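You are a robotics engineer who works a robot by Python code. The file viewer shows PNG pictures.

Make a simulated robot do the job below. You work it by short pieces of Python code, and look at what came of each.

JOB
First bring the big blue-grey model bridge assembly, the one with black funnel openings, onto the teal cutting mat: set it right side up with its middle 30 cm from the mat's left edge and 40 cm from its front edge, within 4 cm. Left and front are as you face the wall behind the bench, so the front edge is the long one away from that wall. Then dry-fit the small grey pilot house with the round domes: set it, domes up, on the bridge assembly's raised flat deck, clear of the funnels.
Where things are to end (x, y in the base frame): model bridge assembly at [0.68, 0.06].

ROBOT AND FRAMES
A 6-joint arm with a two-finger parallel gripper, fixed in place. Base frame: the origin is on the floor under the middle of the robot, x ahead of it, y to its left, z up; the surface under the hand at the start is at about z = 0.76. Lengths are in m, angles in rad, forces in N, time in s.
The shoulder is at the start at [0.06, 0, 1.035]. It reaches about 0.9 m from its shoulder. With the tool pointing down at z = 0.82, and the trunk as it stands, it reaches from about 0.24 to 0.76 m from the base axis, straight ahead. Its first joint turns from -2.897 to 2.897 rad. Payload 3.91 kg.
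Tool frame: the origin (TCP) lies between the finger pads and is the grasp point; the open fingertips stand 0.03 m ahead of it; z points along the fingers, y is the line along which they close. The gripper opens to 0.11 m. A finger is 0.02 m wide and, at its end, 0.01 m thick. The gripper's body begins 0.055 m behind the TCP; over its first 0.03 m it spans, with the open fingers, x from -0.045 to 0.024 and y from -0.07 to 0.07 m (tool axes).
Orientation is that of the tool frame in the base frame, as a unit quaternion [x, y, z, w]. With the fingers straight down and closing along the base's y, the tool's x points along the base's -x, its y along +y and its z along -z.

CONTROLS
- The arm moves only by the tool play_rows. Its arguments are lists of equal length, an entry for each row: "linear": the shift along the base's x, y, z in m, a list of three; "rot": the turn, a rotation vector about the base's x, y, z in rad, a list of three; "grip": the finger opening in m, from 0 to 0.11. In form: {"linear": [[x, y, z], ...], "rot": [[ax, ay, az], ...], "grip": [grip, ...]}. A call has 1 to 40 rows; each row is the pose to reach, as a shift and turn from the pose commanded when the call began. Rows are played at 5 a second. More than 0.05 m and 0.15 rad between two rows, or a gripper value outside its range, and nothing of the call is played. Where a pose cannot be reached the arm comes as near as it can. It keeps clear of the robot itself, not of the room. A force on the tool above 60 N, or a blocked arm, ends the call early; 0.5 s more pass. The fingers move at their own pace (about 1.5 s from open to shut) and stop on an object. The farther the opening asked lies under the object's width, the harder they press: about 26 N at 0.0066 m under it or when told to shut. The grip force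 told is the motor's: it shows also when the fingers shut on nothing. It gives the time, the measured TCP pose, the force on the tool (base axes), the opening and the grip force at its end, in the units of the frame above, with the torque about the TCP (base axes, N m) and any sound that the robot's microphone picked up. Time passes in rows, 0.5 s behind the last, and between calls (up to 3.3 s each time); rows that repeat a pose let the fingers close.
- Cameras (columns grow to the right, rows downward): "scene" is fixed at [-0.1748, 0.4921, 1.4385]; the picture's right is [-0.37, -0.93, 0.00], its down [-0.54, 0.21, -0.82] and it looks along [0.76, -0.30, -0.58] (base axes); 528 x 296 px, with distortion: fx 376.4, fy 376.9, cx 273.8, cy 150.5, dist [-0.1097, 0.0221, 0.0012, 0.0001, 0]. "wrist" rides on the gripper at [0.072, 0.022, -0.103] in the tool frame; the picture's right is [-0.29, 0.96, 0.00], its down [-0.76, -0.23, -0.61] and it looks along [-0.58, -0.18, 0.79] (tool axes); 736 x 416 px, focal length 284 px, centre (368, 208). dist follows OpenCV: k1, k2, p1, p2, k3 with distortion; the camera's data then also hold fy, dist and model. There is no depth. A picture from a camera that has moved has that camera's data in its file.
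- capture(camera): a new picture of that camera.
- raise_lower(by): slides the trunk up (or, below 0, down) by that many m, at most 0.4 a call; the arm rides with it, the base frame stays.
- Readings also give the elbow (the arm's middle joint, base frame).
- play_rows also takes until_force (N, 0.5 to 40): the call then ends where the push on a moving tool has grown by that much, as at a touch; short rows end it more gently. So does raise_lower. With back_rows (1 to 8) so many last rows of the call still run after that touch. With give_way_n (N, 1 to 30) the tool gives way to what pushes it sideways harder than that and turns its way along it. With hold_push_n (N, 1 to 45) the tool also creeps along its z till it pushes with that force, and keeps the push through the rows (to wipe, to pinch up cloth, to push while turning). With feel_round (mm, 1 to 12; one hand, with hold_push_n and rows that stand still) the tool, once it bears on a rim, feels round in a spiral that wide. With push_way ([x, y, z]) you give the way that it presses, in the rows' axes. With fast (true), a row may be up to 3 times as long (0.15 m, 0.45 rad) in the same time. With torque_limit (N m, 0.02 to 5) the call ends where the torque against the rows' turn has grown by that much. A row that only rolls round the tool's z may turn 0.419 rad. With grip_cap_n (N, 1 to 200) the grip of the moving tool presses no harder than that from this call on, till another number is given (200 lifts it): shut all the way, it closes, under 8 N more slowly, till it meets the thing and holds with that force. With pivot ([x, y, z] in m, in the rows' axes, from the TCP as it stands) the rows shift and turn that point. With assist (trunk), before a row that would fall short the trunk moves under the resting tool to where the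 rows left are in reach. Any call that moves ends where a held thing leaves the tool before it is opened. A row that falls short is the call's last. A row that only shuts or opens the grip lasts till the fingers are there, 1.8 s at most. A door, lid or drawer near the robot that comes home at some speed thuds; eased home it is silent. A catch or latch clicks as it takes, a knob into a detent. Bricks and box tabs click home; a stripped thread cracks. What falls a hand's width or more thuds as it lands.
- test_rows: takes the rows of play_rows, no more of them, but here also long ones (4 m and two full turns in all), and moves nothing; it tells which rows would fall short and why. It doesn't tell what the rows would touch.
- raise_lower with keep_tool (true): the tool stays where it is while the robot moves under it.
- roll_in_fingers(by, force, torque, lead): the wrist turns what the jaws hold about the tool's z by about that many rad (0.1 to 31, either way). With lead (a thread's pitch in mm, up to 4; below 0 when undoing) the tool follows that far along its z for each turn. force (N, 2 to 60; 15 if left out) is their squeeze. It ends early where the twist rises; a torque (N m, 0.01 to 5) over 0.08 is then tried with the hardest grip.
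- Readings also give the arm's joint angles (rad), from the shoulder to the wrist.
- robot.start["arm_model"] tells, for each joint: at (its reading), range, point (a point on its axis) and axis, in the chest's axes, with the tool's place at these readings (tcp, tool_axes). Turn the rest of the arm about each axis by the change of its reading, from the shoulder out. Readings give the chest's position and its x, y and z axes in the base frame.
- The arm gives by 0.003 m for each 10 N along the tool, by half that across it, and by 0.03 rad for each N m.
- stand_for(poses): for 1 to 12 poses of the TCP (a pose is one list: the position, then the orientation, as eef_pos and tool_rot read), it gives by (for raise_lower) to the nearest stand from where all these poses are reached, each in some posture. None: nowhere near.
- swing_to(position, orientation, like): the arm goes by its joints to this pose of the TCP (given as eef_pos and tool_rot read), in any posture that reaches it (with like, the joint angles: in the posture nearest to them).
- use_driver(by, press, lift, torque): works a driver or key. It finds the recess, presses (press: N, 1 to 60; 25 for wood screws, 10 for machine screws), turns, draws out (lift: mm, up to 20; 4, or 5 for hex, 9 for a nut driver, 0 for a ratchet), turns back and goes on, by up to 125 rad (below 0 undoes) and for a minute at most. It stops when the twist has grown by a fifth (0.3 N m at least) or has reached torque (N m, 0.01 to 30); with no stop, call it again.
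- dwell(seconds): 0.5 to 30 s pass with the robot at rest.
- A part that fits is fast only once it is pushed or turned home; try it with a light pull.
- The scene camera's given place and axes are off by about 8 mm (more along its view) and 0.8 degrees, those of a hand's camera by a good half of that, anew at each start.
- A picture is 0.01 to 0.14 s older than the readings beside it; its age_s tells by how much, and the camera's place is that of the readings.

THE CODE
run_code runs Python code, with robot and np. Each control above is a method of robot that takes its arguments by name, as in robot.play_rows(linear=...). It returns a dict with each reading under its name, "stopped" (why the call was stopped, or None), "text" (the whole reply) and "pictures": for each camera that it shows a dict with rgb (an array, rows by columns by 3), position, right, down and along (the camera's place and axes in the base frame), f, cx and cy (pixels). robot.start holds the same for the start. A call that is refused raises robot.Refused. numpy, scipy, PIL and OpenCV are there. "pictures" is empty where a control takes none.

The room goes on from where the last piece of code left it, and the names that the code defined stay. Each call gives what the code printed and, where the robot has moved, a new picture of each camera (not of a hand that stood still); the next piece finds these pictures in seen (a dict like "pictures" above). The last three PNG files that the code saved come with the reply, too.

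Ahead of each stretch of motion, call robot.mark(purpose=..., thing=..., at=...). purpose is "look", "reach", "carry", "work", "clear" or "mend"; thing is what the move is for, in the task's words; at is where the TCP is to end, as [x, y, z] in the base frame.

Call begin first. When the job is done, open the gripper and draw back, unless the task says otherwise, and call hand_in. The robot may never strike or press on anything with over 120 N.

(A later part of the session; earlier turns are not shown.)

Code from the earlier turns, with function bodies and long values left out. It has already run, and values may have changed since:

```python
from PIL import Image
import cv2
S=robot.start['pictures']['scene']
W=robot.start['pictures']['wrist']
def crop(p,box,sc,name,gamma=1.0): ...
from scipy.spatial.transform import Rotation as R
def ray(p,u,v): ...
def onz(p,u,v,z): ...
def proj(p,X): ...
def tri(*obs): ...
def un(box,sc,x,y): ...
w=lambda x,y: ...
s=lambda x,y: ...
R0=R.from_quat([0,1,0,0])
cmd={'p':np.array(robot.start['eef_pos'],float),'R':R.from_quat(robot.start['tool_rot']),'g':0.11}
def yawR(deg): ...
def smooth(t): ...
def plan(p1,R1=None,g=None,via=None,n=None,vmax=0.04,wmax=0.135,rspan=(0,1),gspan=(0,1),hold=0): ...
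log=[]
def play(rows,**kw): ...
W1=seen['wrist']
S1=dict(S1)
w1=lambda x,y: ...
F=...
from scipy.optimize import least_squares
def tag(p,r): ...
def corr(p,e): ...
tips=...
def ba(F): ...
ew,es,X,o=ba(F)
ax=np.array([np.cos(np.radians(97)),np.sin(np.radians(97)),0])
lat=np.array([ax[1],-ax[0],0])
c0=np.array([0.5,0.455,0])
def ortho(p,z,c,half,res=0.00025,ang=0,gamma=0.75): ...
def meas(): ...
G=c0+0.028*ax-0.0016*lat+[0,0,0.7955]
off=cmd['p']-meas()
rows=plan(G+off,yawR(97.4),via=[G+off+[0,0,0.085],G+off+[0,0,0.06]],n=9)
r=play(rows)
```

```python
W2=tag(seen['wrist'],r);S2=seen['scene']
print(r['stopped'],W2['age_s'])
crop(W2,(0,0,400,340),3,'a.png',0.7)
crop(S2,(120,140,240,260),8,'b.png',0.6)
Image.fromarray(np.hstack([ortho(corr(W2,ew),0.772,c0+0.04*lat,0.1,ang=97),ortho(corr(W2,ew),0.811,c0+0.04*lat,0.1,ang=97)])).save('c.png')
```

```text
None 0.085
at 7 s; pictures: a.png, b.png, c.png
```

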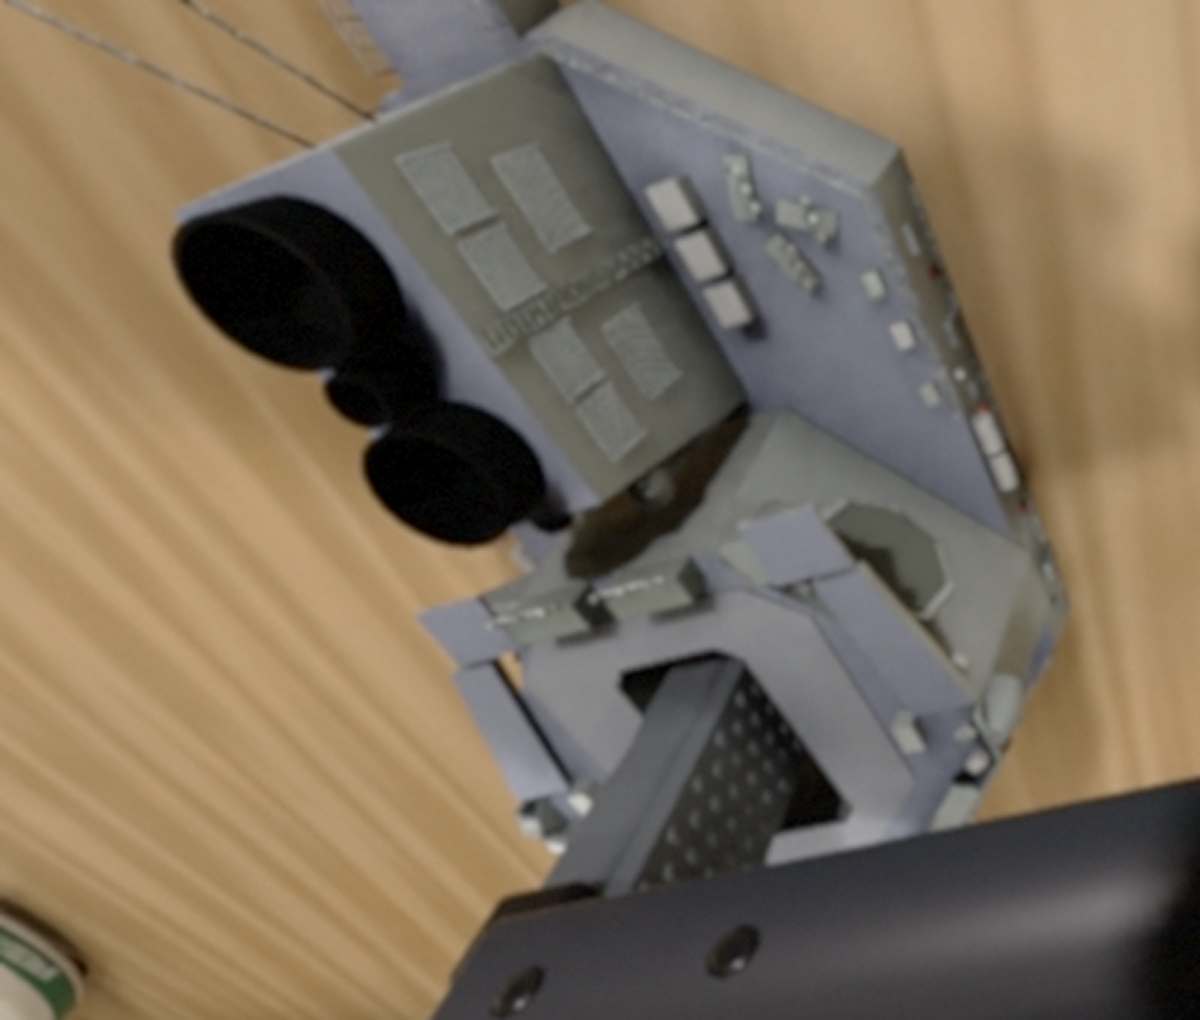

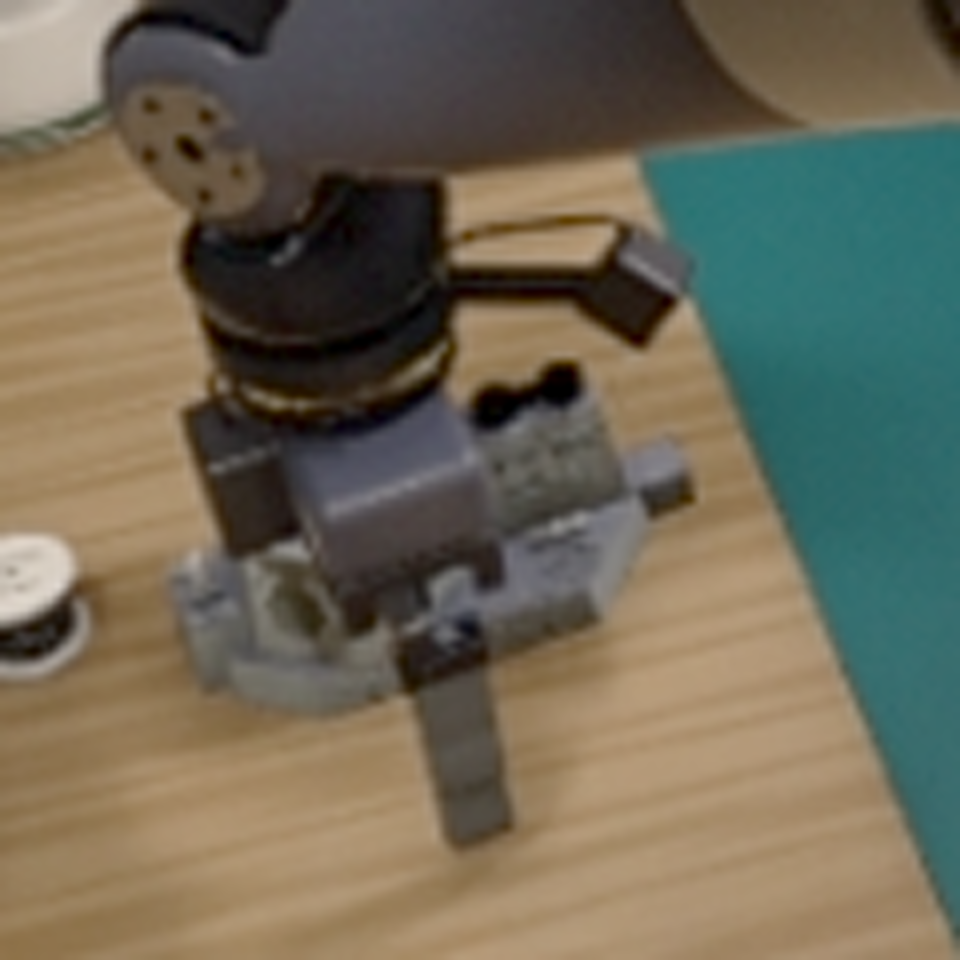

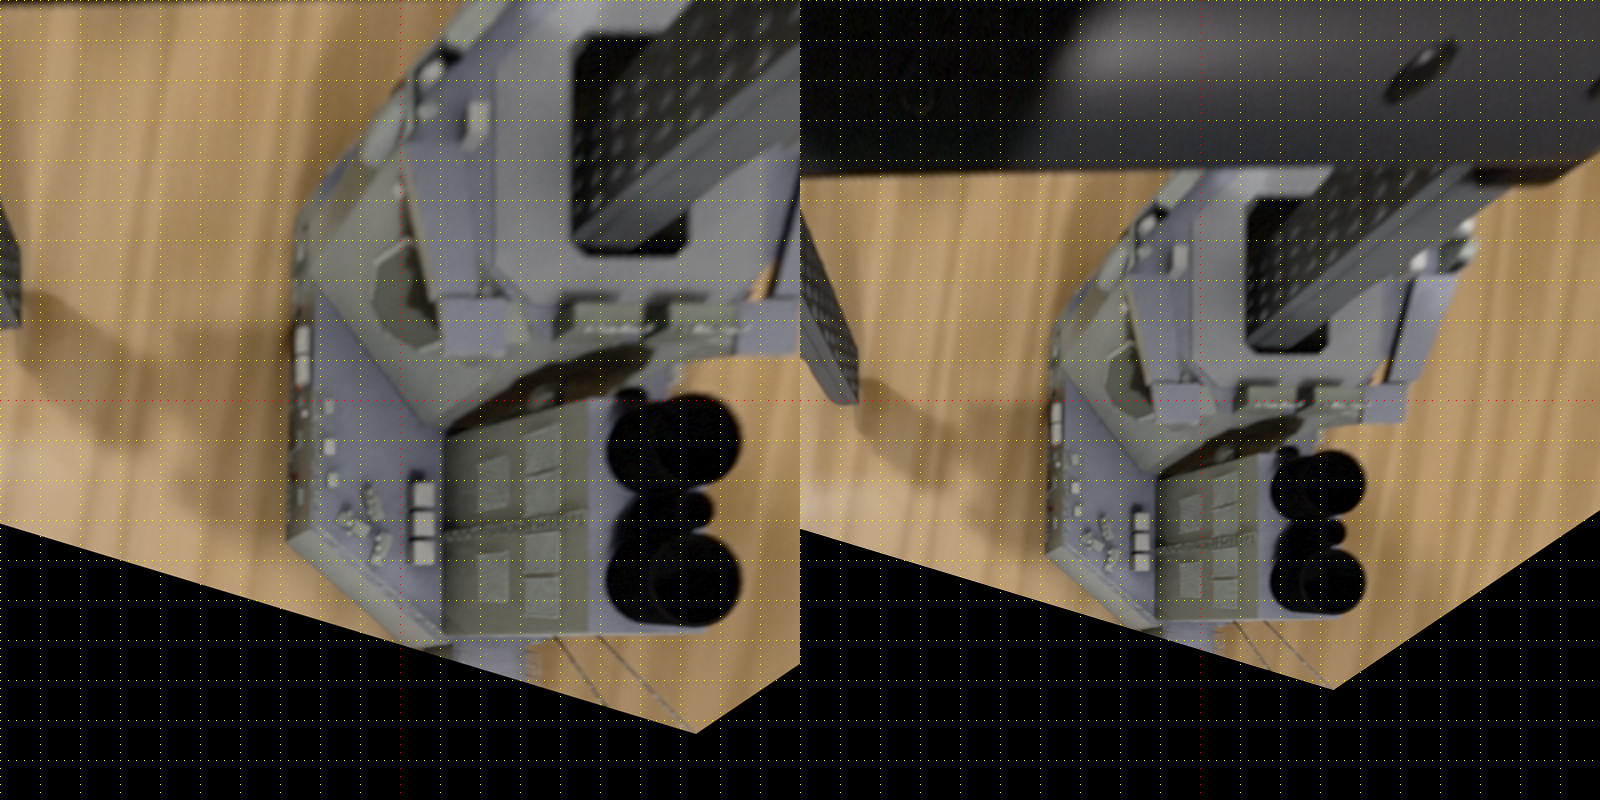

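```python
print('antenna',tri((corr(W,ew),*w(250,710)[1:]),(corr(W1,ew),*w1(185,22)[1:])))
up=cmd['p']+[0,0,0.088]-0.0005*lat
rows=plan(up,n=9)
robot.mark(purpose='mend',thing='model bridge assembly',at=up.tolist())
r=play(rows)
```

```text
antenna (array([0.5135, 0.3819, 0.8215]), [0.0006, 0.0006])
t: 9.2
eef_pos: [0.4953, 0.4822, 0.8834]
tool_rot: [0.752, -0.66, -0.001, 0.001]
force: [0.2, -0.8, -0.4]
wrist_torque: [0.0, 0.01, 0.04]
grip_width: 0.1099
gripper_force: 0.1
joint angles: [-0.834, 1.196, 0.0, 0.611, 0.002, 1.335, -0.866]
elbow: [0.2789, 0.2418, 1.1955]
joints allow a turn about the tool's z of: [3.84, -2.094]
trunk travel left (down, up): [-0.475, 0.115]
chest position: [-0.0001, 0.0021, 1.0348]
chest axes: [[1.0, 0.0, -0.0008], [0.0, 1.0, -0.0017], [0.0008, 0.0017, 1.0]]
at 9 s; pictures: scene, wrist
```

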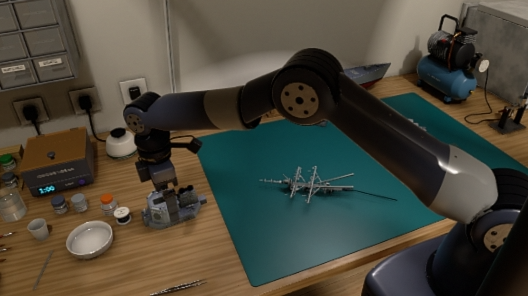

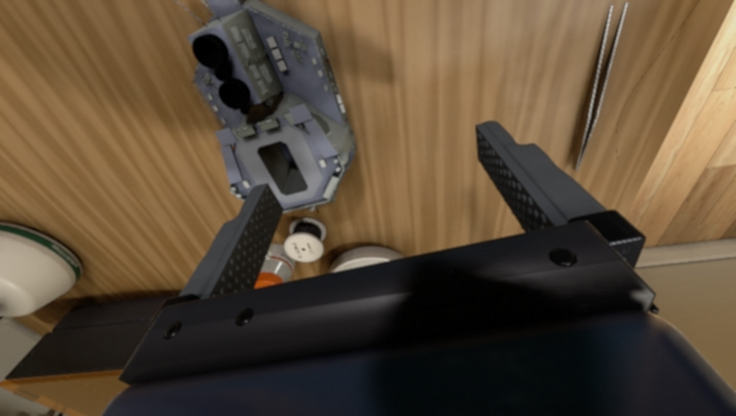

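```python
W3=tag(seen['wrist'],r);S3=seen['scene']
c1=c0+0.0615*lat
Image.fromarray(np.hstack([ortho(corr(W3,ew),0.772,c1,0.1,ang=97),ortho(corr(W3,ew),0.811,c1,0.1,ang=97)])).save('c.png')
def pose(yaw,tilt,flip=False):
    """fingers lean by tilt toward the heading yaw; camera behind (or ahead if flip)"""
    return R.from_euler('z',yaw,degrees=True)*R.from_euler('y',-tilt,degrees=True)*(R.from_euler('z',180,degrees=True) if flip else R.identity())*R0
print(pose(97,8).as_matrix())
G=c1+0.028*ax+[0,0,0.7955]
for t in (0,6,10):
    rows=plan(G,pose(97,t),via=[G+[0,0,0.09],G+[0,0,0.09]],n=12)
    print(t,robot.test_rows(**rows)['text'])
```

```text
[[ 0.1207 -0.9925 -0.017 ]
 [-0.9829 -0.1219  0.1381]
 [-0.1392  0.     -0.9903]]
0 every row is in reach
6 every row is in reach
10 every row is in reach
at 9 s; pictures: scene, wrist, c.png
```

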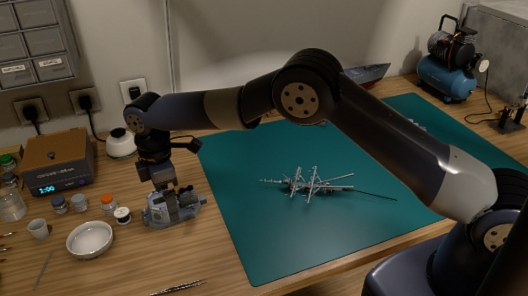

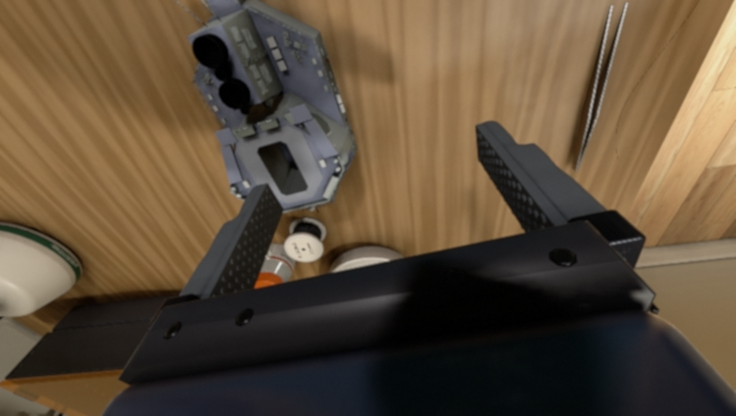

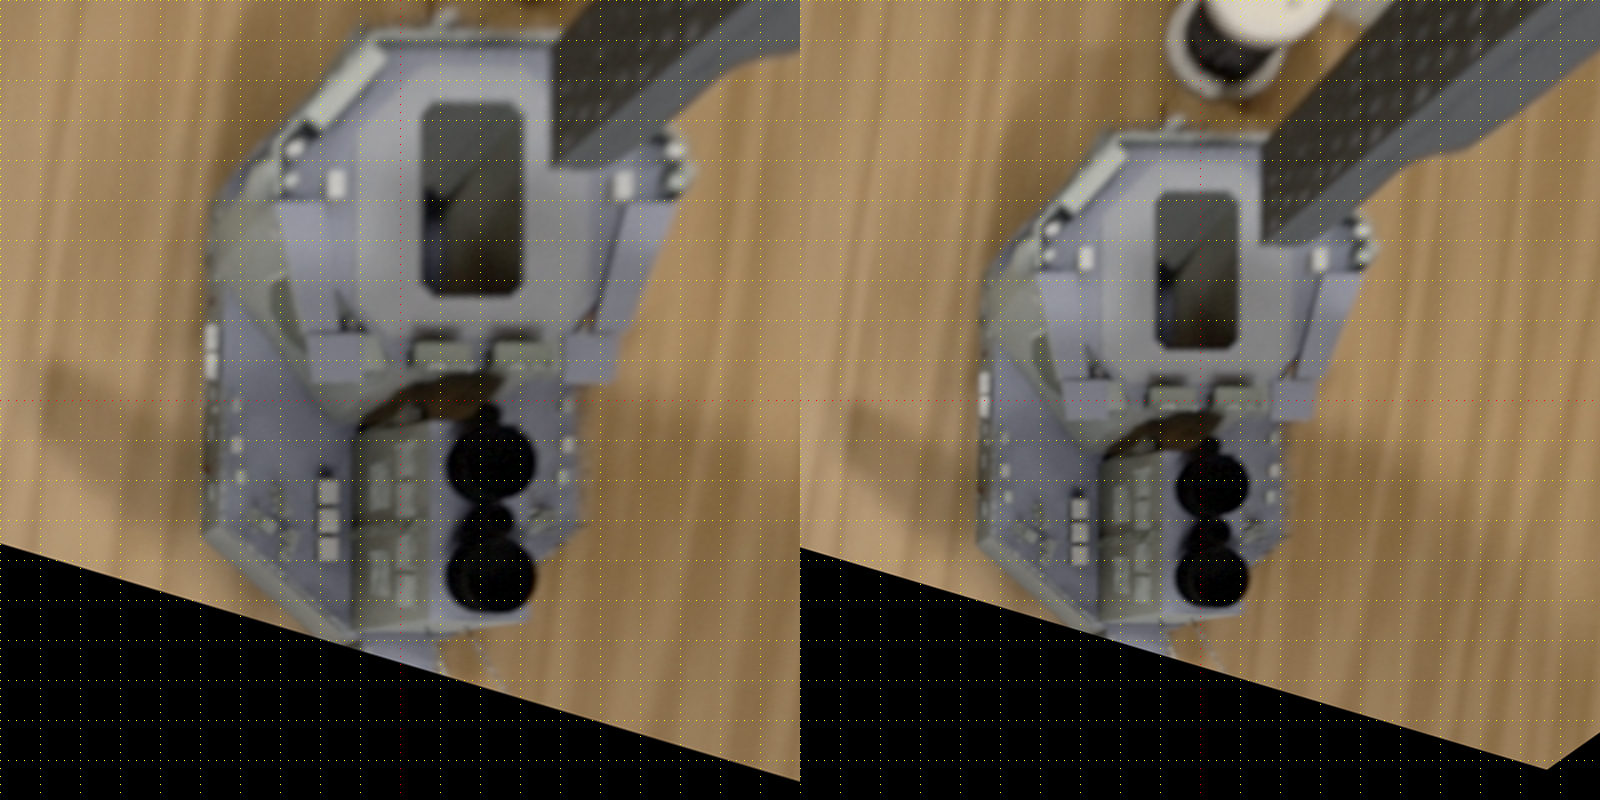

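```python
c1=c0+0.061*lat+0.001*ax
G=c1+0.025*ax+[0,0,0.796]
off=cmd['p']-meas()
H=G+off+[0,0,0.064]
rows=plan(H,pose(97,8),via=[H+[0,0,0.028]],n=7)
robot.mark(purpose='reach',thing='model bridge assembly',at=G.tolist())
r=play(rows)
```

```text
t: 11.0
eef_pos: [0.5599, 0.4873, 0.8595]
tool_rot: [0.747, -0.661, -0.052, -0.047]
force: [0.0, 0.2, 0.2]
wrist_torque: [0.02, -0.02, -0.02]
grip_width: 0.1099
gripper_force: 0.1
joint angles: [-0.74, 1.361, 0.0, 0.349, 0.117, 1.347, -0.974]
elbow: [0.3152, 0.2371, 1.1381]
joints allow a turn about the tool's z of: [3.84, -1.92]
trunk travel left (down, up): [-0.475, 0.115]
chest position: [-0.0, 0.0021, 1.0348]
chest axes: [[1.0, 0.0, -0.001], [0.0, 1.0, -0.0016], [0.001, 0.0016, 1.0]]
at 11 s; pictures: scene, wrist
```

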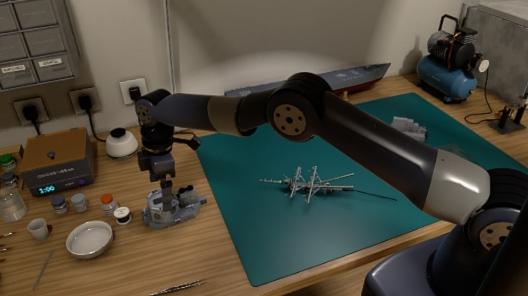

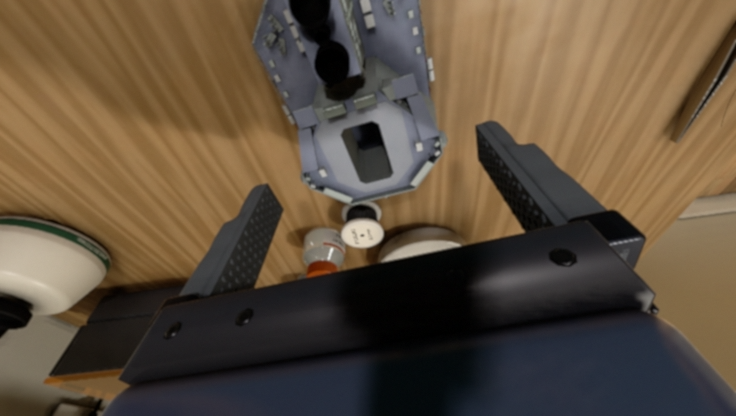

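```python
W4=tag(seen['wrist'],r)
print(meas()-G,(meas()-G)@lat,(meas()-G)@ax)
Image.fromarray(np.hstack([ortho(corr(W4,ew),0.772,c1,0.1,ang=97),ortho(corr(W4,ew),0.811,c1,0.1,ang=97)])).save('c.png')
```

```text
[ 0.0025 -0.0009  0.0635] 0.0023898942753014054 -0.0012407329719536459
at 11 s; pictures: c.png
```

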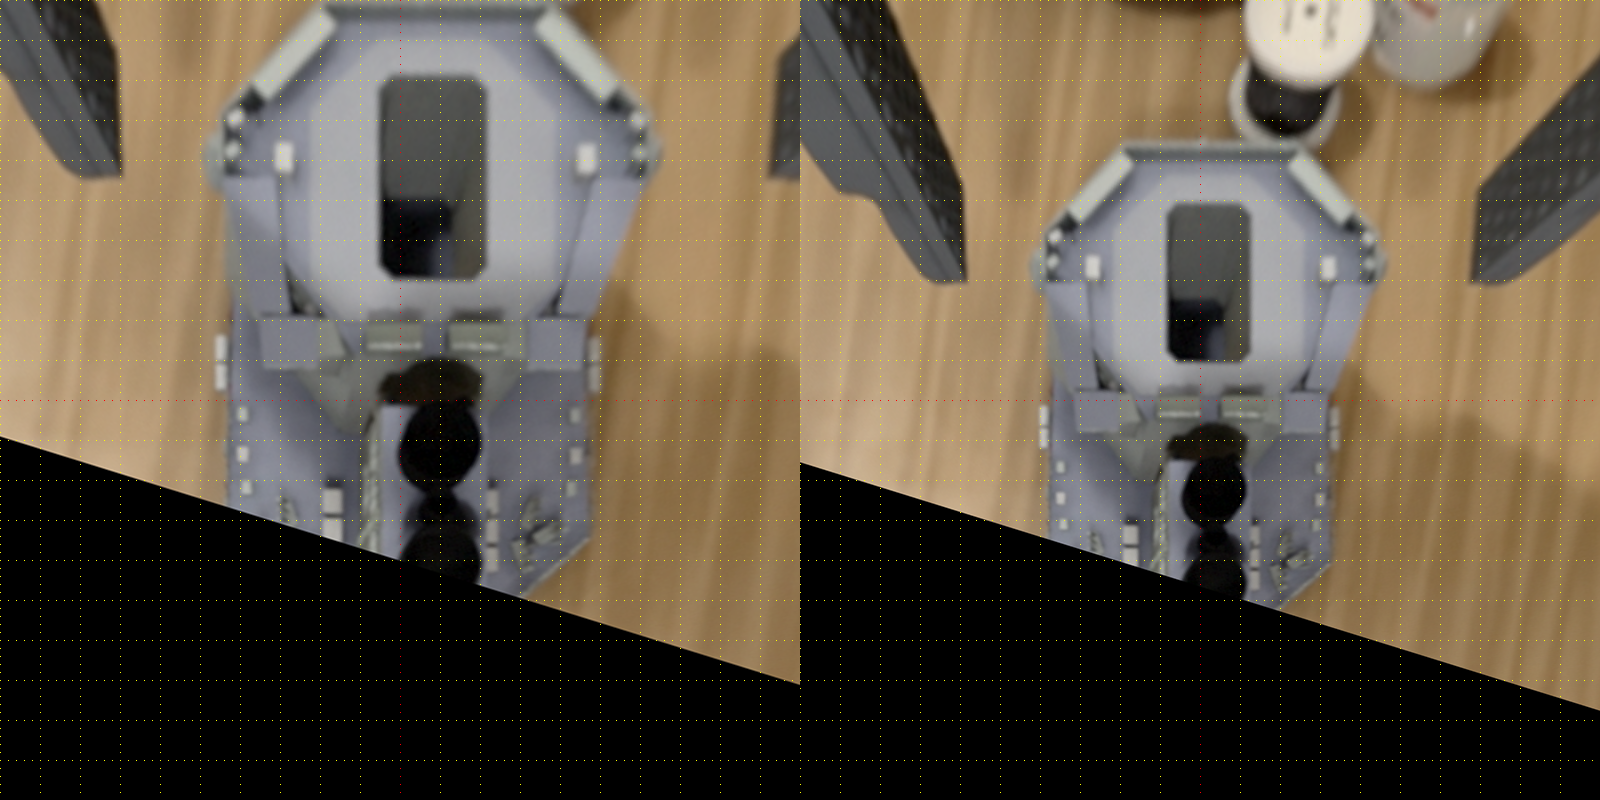

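```python
tgt=cmd['p']+[0,0,-0.0635]-0.0008*lat
rows=plan(tgt,n=8)
print(robot.test_rows(**rows)['text'])
robot.mark(purpose='reach',thing='model bridge assembly',at=(G+0.002*lat).tolist())
r=play(rows,until_force=5)
```

```text
every row is in reach
t: 14.0
eef_pos: [0.5567, 0.4889, 0.7964]
tool_rot: [0.747, -0.661, -0.052, -0.046]
force: [-0.4, 0.0, -0.1]
wrist_torque: [0.01, -0.01, 0.0]
grip_width: 0.1099
gripper_force: 0.1
joint angles: [-0.744, 1.457, 0.0, 0.342, 0.12, 1.262, -0.983]
elbow: [0.3243, 0.2417, 1.1051]
joints allow a turn about the tool's z of: [3.84, -1.92]
trunk travel left (down, up): [-0.475, 0.115]
chest position: [0.0001, 0.0021, 1.0348]
chest axes: [[1.0, 0.0, -0.001], [0.0, 1.0, -0.0017], [0.001, 0.0017, 1.0]]
at 14 s; pictures: scene, wrist
```

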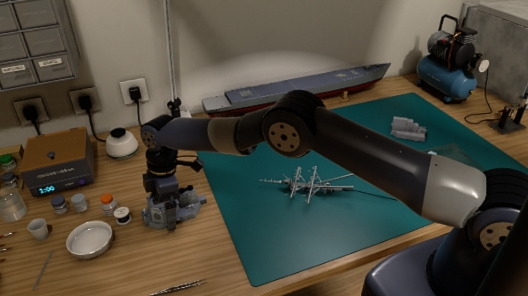

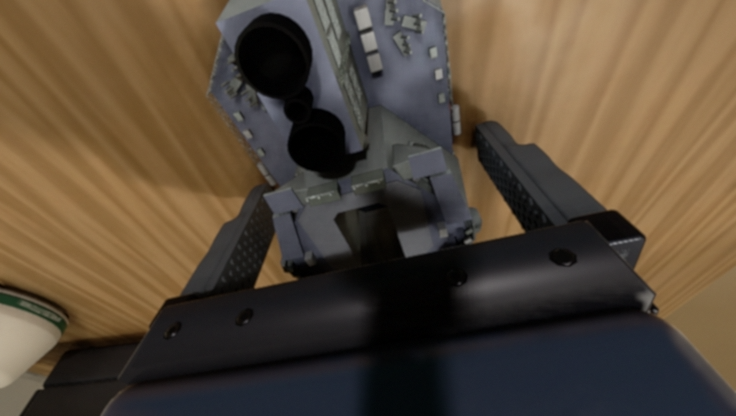

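```python
robot.mark(purpose='reach',thing='model bridge assembly',at=meas().tolist())
r=play(dict(linear=[[0,0,0]]*2,rot=[[0,0,0]]*2,grip=[0.085]*2),grip_cap_n=15)
Wc,Sc=corr(W,ew),corr(S,es)
for n,a,b in [('yard1 far',(295,196),(945/3,499/3)),('yard2 far',(323,196),(898/3,502/3)),('yard1 near',(311,101),(924/3,607/3)),('top',(396,174),(779/3,540/3)),('leg',(215,162),(1060/3,522/3)),('leg2',(212,125),(1060/3,562/3))]:
    print(n,*tri((Wc,*a),(Sc,*b)))
for n,u,v in [('FL',760/3,860/3),('BL',577/3,418/3),('BR',1243/3,277/3),('front',1380/3,640/3)]: print(n,onz(Sc,u,v,0.762))
for u,v in [(467,2),(483,235),(2,48),(110,2)]:print(u,v,onz(Wc,u,v,0.762))
Image.fromarray(ortho(Wc,0.762,[0.6,0.05],0.3,res=0.0006)).save('a.png')
```

```text
t: 15.6
eef_pos: [0.5565, 0.4884, 0.7961]
tool_rot: [0.748, -0.66, -0.054, -0.046]
force: [0.8, -0.1, -0.2]
mean force: [0.09, -0.06, 0.24]
wrist_torque: [0.04, 0.02, -0.01]
grip_width: 0.0917
gripper_force: 15.0
joint angles: [-0.742, 1.456, 0.0, 0.346, 0.126, 1.26, -0.984]
elbow: [0.3243, 0.2417, 1.1051]
joints allow a turn about the tool's z of: [3.84, -1.92]
trunk travel left (down, up): [-0.475, 0.115]
chest position: [0.0001, 0.0021, 1.0348]
chest axes: [[1.0, 0.0, -0.001], [0.0, 1.0, -0.0016], [0.001, 0.0016, 1.0]]
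yard1 far [0.5608 0.0678 0.7876] [0.0001, 0.0001]
yard2 far [0.5747 0.1098 0.7862] [0.0001, 0.0001]
yard1 near [0.4319 0.153  0.7912] [0.0001, 0.0001]
top [0.575  0.2294 0.7768] [0.0002, 0.0002]
leg [0.4621 0.0051 0.8153] [0.001, 0.001]
leg2 [0.4175 0.0318 0.8135] [0.0014, 0.0014]
FL [0.2716 0.3549 0.762 ]
BL [0.8672 0.3568 0.762 ]
BR [ 0.877 -0.55   0.762]
front [ 0.2713 -0.2078  0.762 ]
467 2 [0.3897 0.3572 0.762 ]
483 235 [0.7627 0.3551 0.762 ]
2 48 [ 0.2713 -0.1872  0.762 ]
110 2 [ 0.2733 -0.0254  0.762 ]
at 16 s; pictures: scene, wrist, a.png
```

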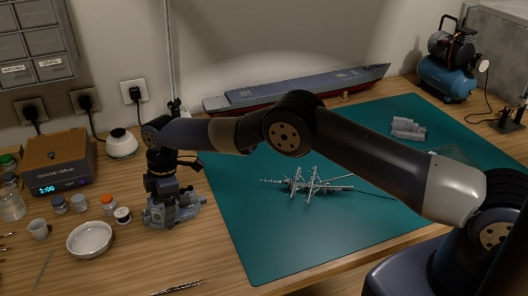

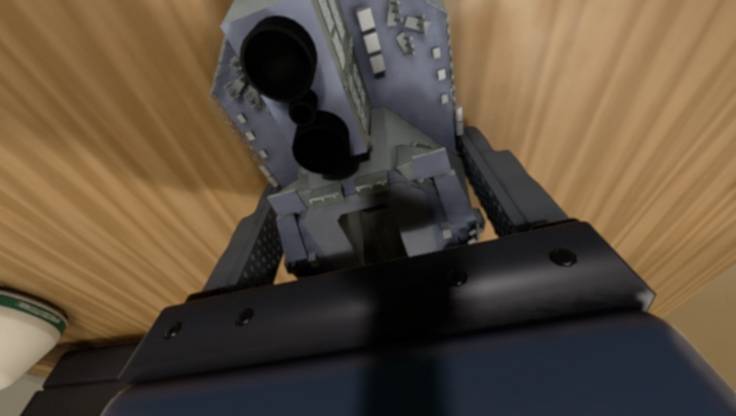

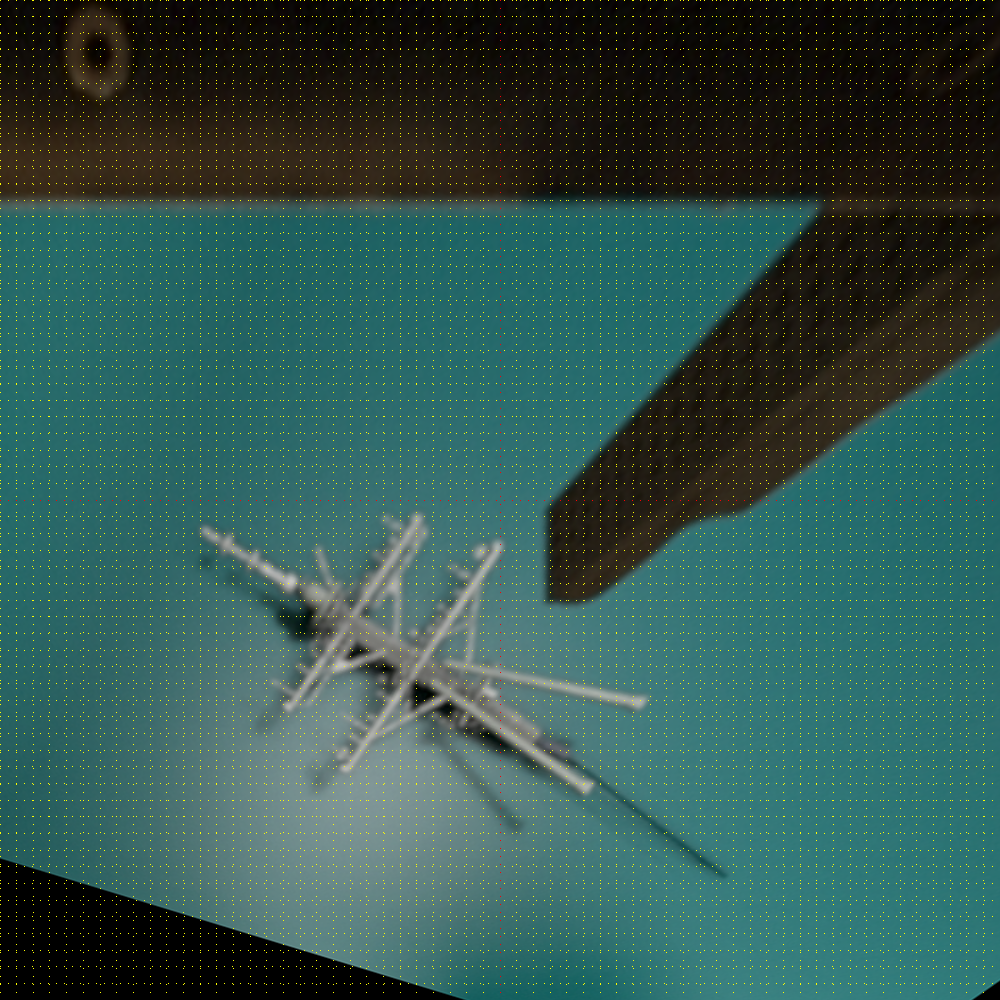

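```python
zg=meas()[2]
B=np.array([0.677,0.058,0.0])
T=B+[0.026,0,zg+0.002]
p0=cmd['p'].copy()
rows=plan(T+[0,0,0.02],pose(0,8),via=[p0+[0,0,0.11],p0+[0.01,-0.03,0.12],T+[0,0.03,0.13],T+[0,0,0.11]],rspan=(0.14,0.88),vmax=0.036)
L=np.array(rows['linear'])+p0
print(len(L));print(np.c_[L,np.degrees(np.array(rows['rot'])[:,2])])
t=robot.test_rows(**rows)['text'];print(t)
if 'every row' in t:
    robot.mark(purpose='carry',thing='model bridge assembly',at=T.tolist())
    r=play(rows)
```

```text
26
[[  0.5574   0.488    0.7976  -0.    ]
 [  0.5574   0.4879   0.8047  -0.    ]
 [  0.5576   0.4873   0.816   -0.    ]
 [  0.5584   0.4852   0.831   -0.1006]
 [  0.5605   0.4792   0.8485  -1.3855]
 [  0.5649   0.4667   0.8655  -4.0203]
 [  0.5717   0.4476   0.8791  -7.8416]
 [  0.58     0.4243   0.8891 -12.686 ]
 [  0.5893   0.3982   0.8964 -18.3901]
 [  0.5993   0.3701   0.9017 -24.7904]
 [  0.6096   0.3408   0.9055 -31.7235]
 [  0.6202   0.3105   0.9081 -39.0259]
 [  0.6309   0.2799   0.9096 -46.5343]
 [  0.6416   0.2491   0.91   -54.0851]
 [  0.652    0.2187   0.9094 -61.515 ]
 [  0.6621   0.1891   0.9076 -68.6606]
 [  0.6716   0.1606   0.9045 -75.3583]
 [  0.6805   0.1337   0.8998 -81.4448]
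 [  0.6884   0.1091   0.893  -86.7566]
 [  0.695    0.0878   0.8832 -91.1304]
 [  0.6997   0.0716   0.8696 -94.4026]
 [  0.7021   0.0625   0.8536 -96.4098]
 [  0.7028   0.0591   0.8389 -97.    ]
 [  0.703    0.0582   0.8276 -97.    ]
 [  0.703    0.058    0.8205 -97.    ]
 [  0.703    0.058    0.8181 -97.    ]]
every row is in reach
t: 21.8
eef_pos: [0.7047, 0.0591, 0.8194]
tool_rot: [-0.001, 0.998, -0.001, 0.069]
force: [0.8, -0.1, -1.0]
wrist_torque: [0.02, -0.03, 0.05]
grip_width: 0.0917
gripper_force: 14.5
joint angles: [-0.094, 1.194, 0.0, 0.831, -0.016, 0.977, 0.099]
elbow: [0.3875, 0.0323, 1.1946]
joints allow a turn about the tool's z of: [2.793, -2.967]
trunk travel left (down, up): [-0.475, 0.115]
chest position: [0.0003, -0.0003, 1.0351]
chest axes: [[1.0, 0.0, -0.0014], [0.0, 1.0, -0.0006], [0.0014, 0.0006, 1.0]]
at 22 s; pictures: scene, wrist
```

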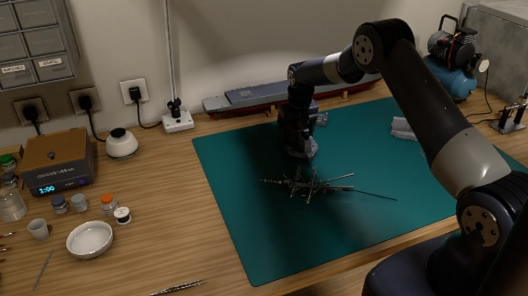

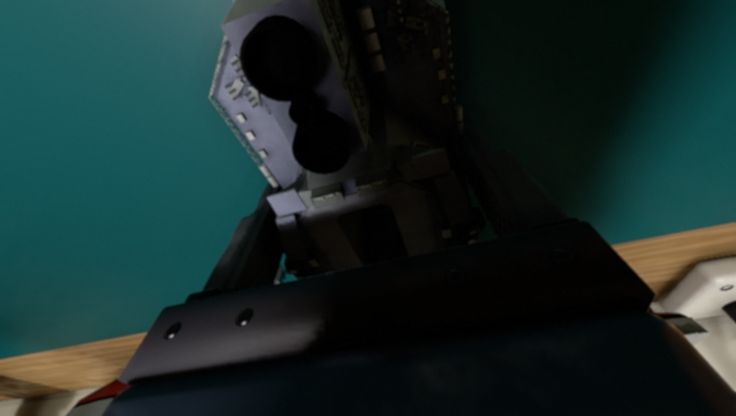

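```python
zs=[-0.005,-0.010,-0.014,-0.017,-0.019,-0.021,-0.0225,-0.024,-0.0255,-0.027]
robot.mark(purpose='carry',thing='model bridge assembly',at=T.tolist())
r=play(dict(linear=[[0,0,z] for z in zs],rot=[[0,0,0]]*len(zs),grip=[0.085]*len(zs)),until_force=3)
```

```text
t: 23.9
eef_pos: [0.7023, 0.0582, 0.7993]
tool_rot: [0.0, 0.998, 0.0, 0.07]
force: [0.2, -0.6, 0.4]
wrist_torque: [0.03, -0.06, 0.03]
grip_width: 0.0917
gripper_force: 15.0
joint angles: [-0.093, 1.222, 0.0, 0.838, -0.016, 0.939, 0.098]
elbow: [0.3914, 0.0284, 1.1886]
joints allow a turn about the tool's z of: [2.793, -2.967]
trunk travel left (down, up): [-0.475, 0.115]
chest position: [0.0003, -0.0003, 1.0351]
chest axes: [[1.0, 0.0, -0.0013], [0.0, 1.0, -0.0006], [0.0013, 0.0006, 1.0]]
stopped in row 8: the force on the tool changed by as much as was asked; the commanded pose now lies on the row's line, as far along as the tool got
at 24 s; pictures: scene, wrist
```

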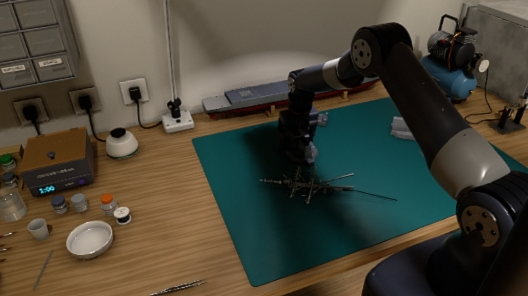

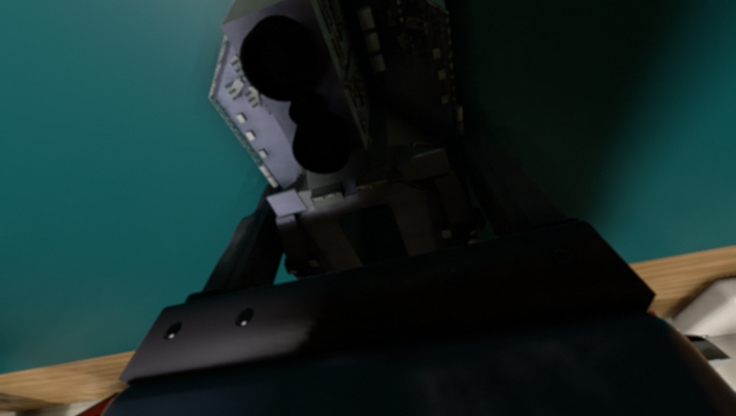

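```python
Tb=meas().copy()
end=cmd['p']+[0,0,0.09]
rows=plan(end,g=0.11,n=7,gspan=(0,0.01))
for k,v in (('linear',[0,0,0]),('rot',[0,0,0]),('grip',0.11)): rows[k].insert(0,v)
robot.mark(purpose='clear',thing='model bridge assembly',at=end.tolist())
r=play(rows)
```

```text
t: 26.1
eef_pos: [0.7036, 0.0571, 0.889]
tool_rot: [0.0, 0.998, 0.0, 0.07]
force: [0.7, 0.0, 0.5]
wrist_torque: [0.0, 0.02, -0.01]
grip_width: 0.1101
gripper_force: 0.0
joint angles: [-0.093, 1.084, 0.0, 0.82, -0.014, 1.094, 0.096]
elbow: [0.3658, 0.028, 1.2295]
joints allow a turn about the tool's z of: [2.793, -2.967]
trunk travel left (down, up): [-0.475, 0.115]
chest position: [0.0002, -0.0003, 1.0351]
chest axes: [[1.0, 0.0, -0.0013], [0.0, 1.0, -0.0006], [0.0013, 0.0006, 1.0]]
at 26 s; pictures: scene, wrist
```

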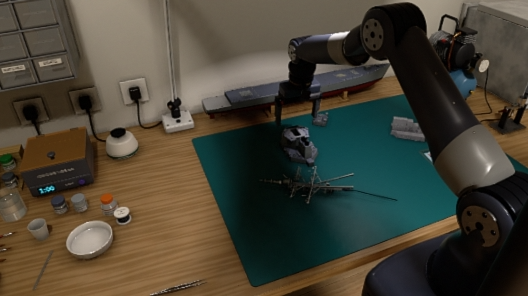

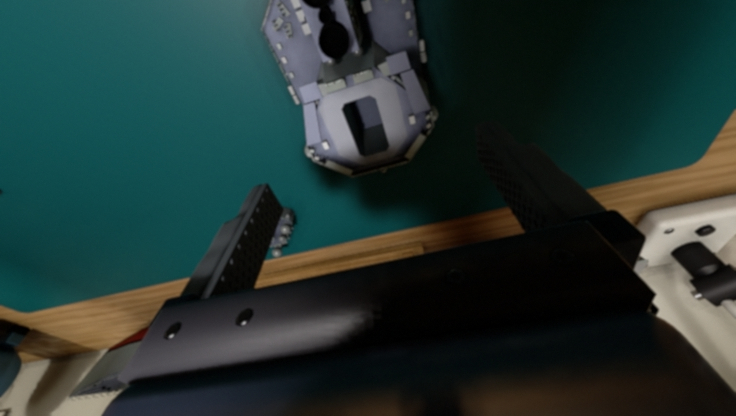

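```python
W5=tag(seen['wrist'],r);S5=seen['scene']
Image.fromarray(np.hstack([ortho(corr(W5,ew),0.775,B,0.1,gamma=0.6),ortho(corr(W5,ew),0.8138,B,0.1,gamma=0.6)])).save('a.png')
crop(W5,(250,195,320,270),10,'b.png',0.55)
crop(S5,(300,100,340,135),20,'c.png',0.6)
G2=np.array([0.812,-0.074,0.797])
for t in (20,24,28):
    Rg=pose(-38,t);z=Rg.apply([0,0,1])
    rows=plan(G2,Rg,via=[G2-0.1*z+[0,0,0.02],G2-0.08*z],n=14)
    print(t,robot.test_rows(**rows)['text'])
```

```text
20 every row is in reach
24 every row is in reach
28 every row is in reach
at 26 s; pictures: scene, wrist, a.png, b.png, c.png
```

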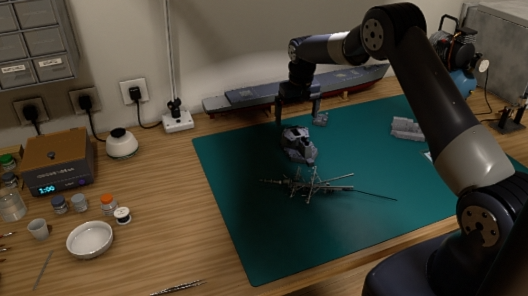

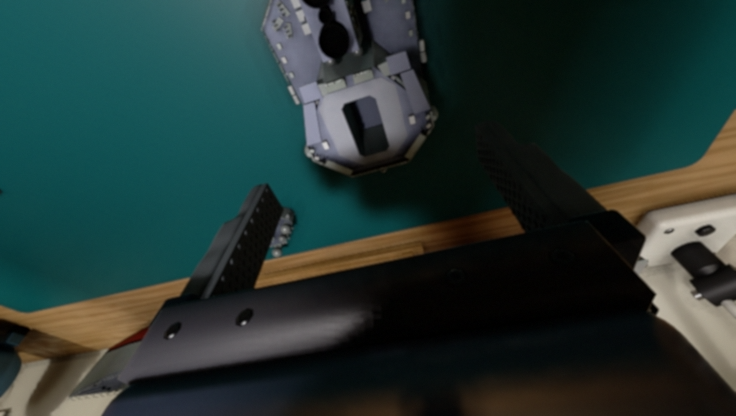

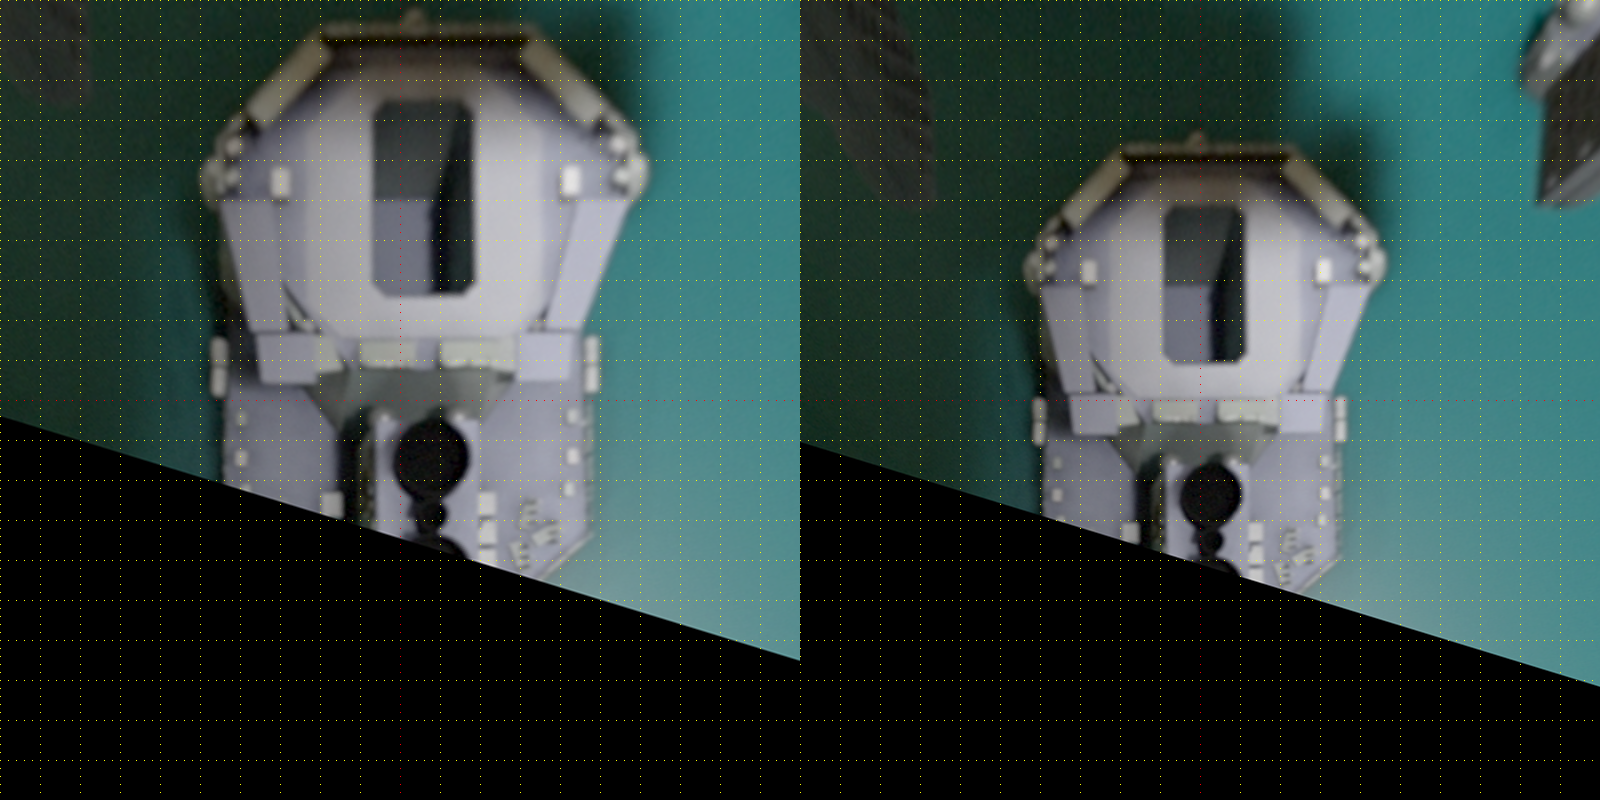

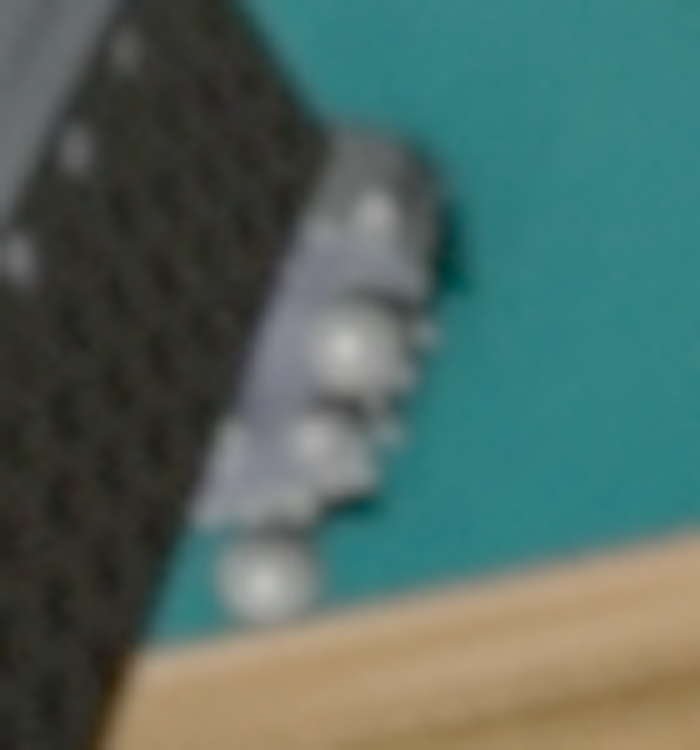

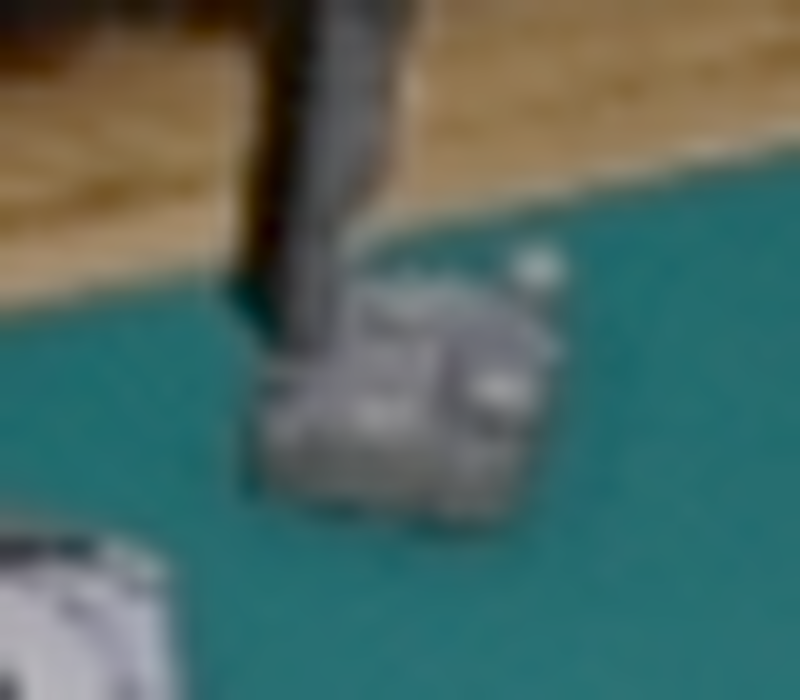

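```python
Rg=pose(-38,23);z=Rg.apply([0,0,1])
P=G2-0.075*z
rows=plan(P,Rg,g=0.09,via=[(cmd['p']+P)/2+[0,0,0.018]],n=10)
print(P,robot.test_rows(**rows)['text'])
robot.mark(purpose='reach',thing='pilot house',at=G2.tolist())
r=play(rows)
```

```text
[ 0.7889 -0.056   0.866 ] every row is in reach
t: 29.1
eef_pos: [0.789, -0.0574, 0.867]
tool_rot: [0.32, 0.926, -0.066, 0.188]
force: [-0.4, 0.0, 0.1]
wrist_torque: [0.01, 0.02, 0.04]
grip_width: 0.09
gripper_force: 0.1
joint angles: [0.012, 1.304, 0.0, 0.485, -0.278, 1.044, 0.756]
elbow: [0.4037, -0.0058, 1.1596]
joints allow a turn about the tool's z of: [2.269, -3.665]
trunk travel left (down, up): [-0.475, 0.115]
chest position: [0.0004, -0.0005, 1.0351]
chest axes: [[1.0, 0.0, -0.0015], [0.0, 1.0, -0.0004], [0.0015, 0.0004, 1.0]]
at 29 s; pictures: scene, wrist
```

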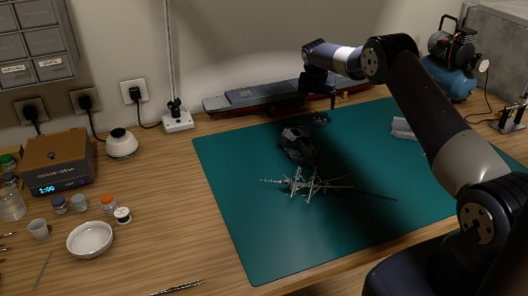

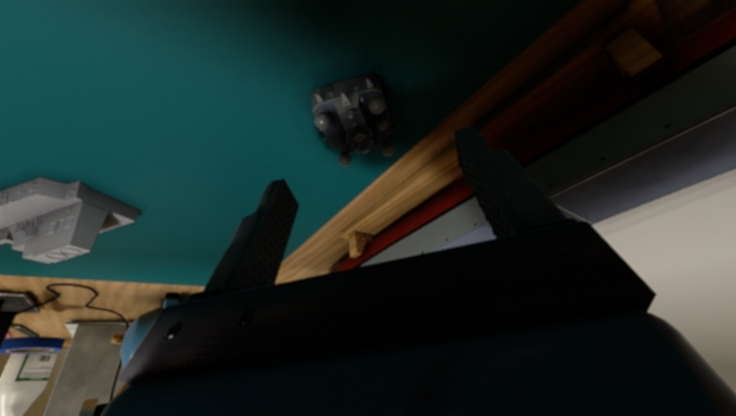

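```python
def avg(cam,n=8):
    cs=[robot.capture(camera=cam) for _ in range(n)]
    p=dict(cs[-1]['pictures'][cam]);p['rgb']=np.mean([c['pictures'][cam]['rgb'].astype(float) for c in cs],0)
    return p,cs[-1]
W6,rc=avg('wrist');print(rc['text'])
tag(W6,rc if 'eef_pos' in rc else r)
W6b=dict(W6);W6b['rgb']=np.clip(W6['rgb']*2.0,0,255)
crop(W6b,(300,60,410,180),9,'a.png',0.6)
Image.fromarray(np.hstack([ortho(corr(W6b,ew),0.763,G2,0.06,res=0.00015,ang=-38,gamma=0.6),ortho(corr(W6b,ew),0.778,G2,0.06,res=0.00015,ang=-38,gamma=0.6)])).save('b.png')
```

```text
taken
at 29 s; pictures: a.png, b.png
```

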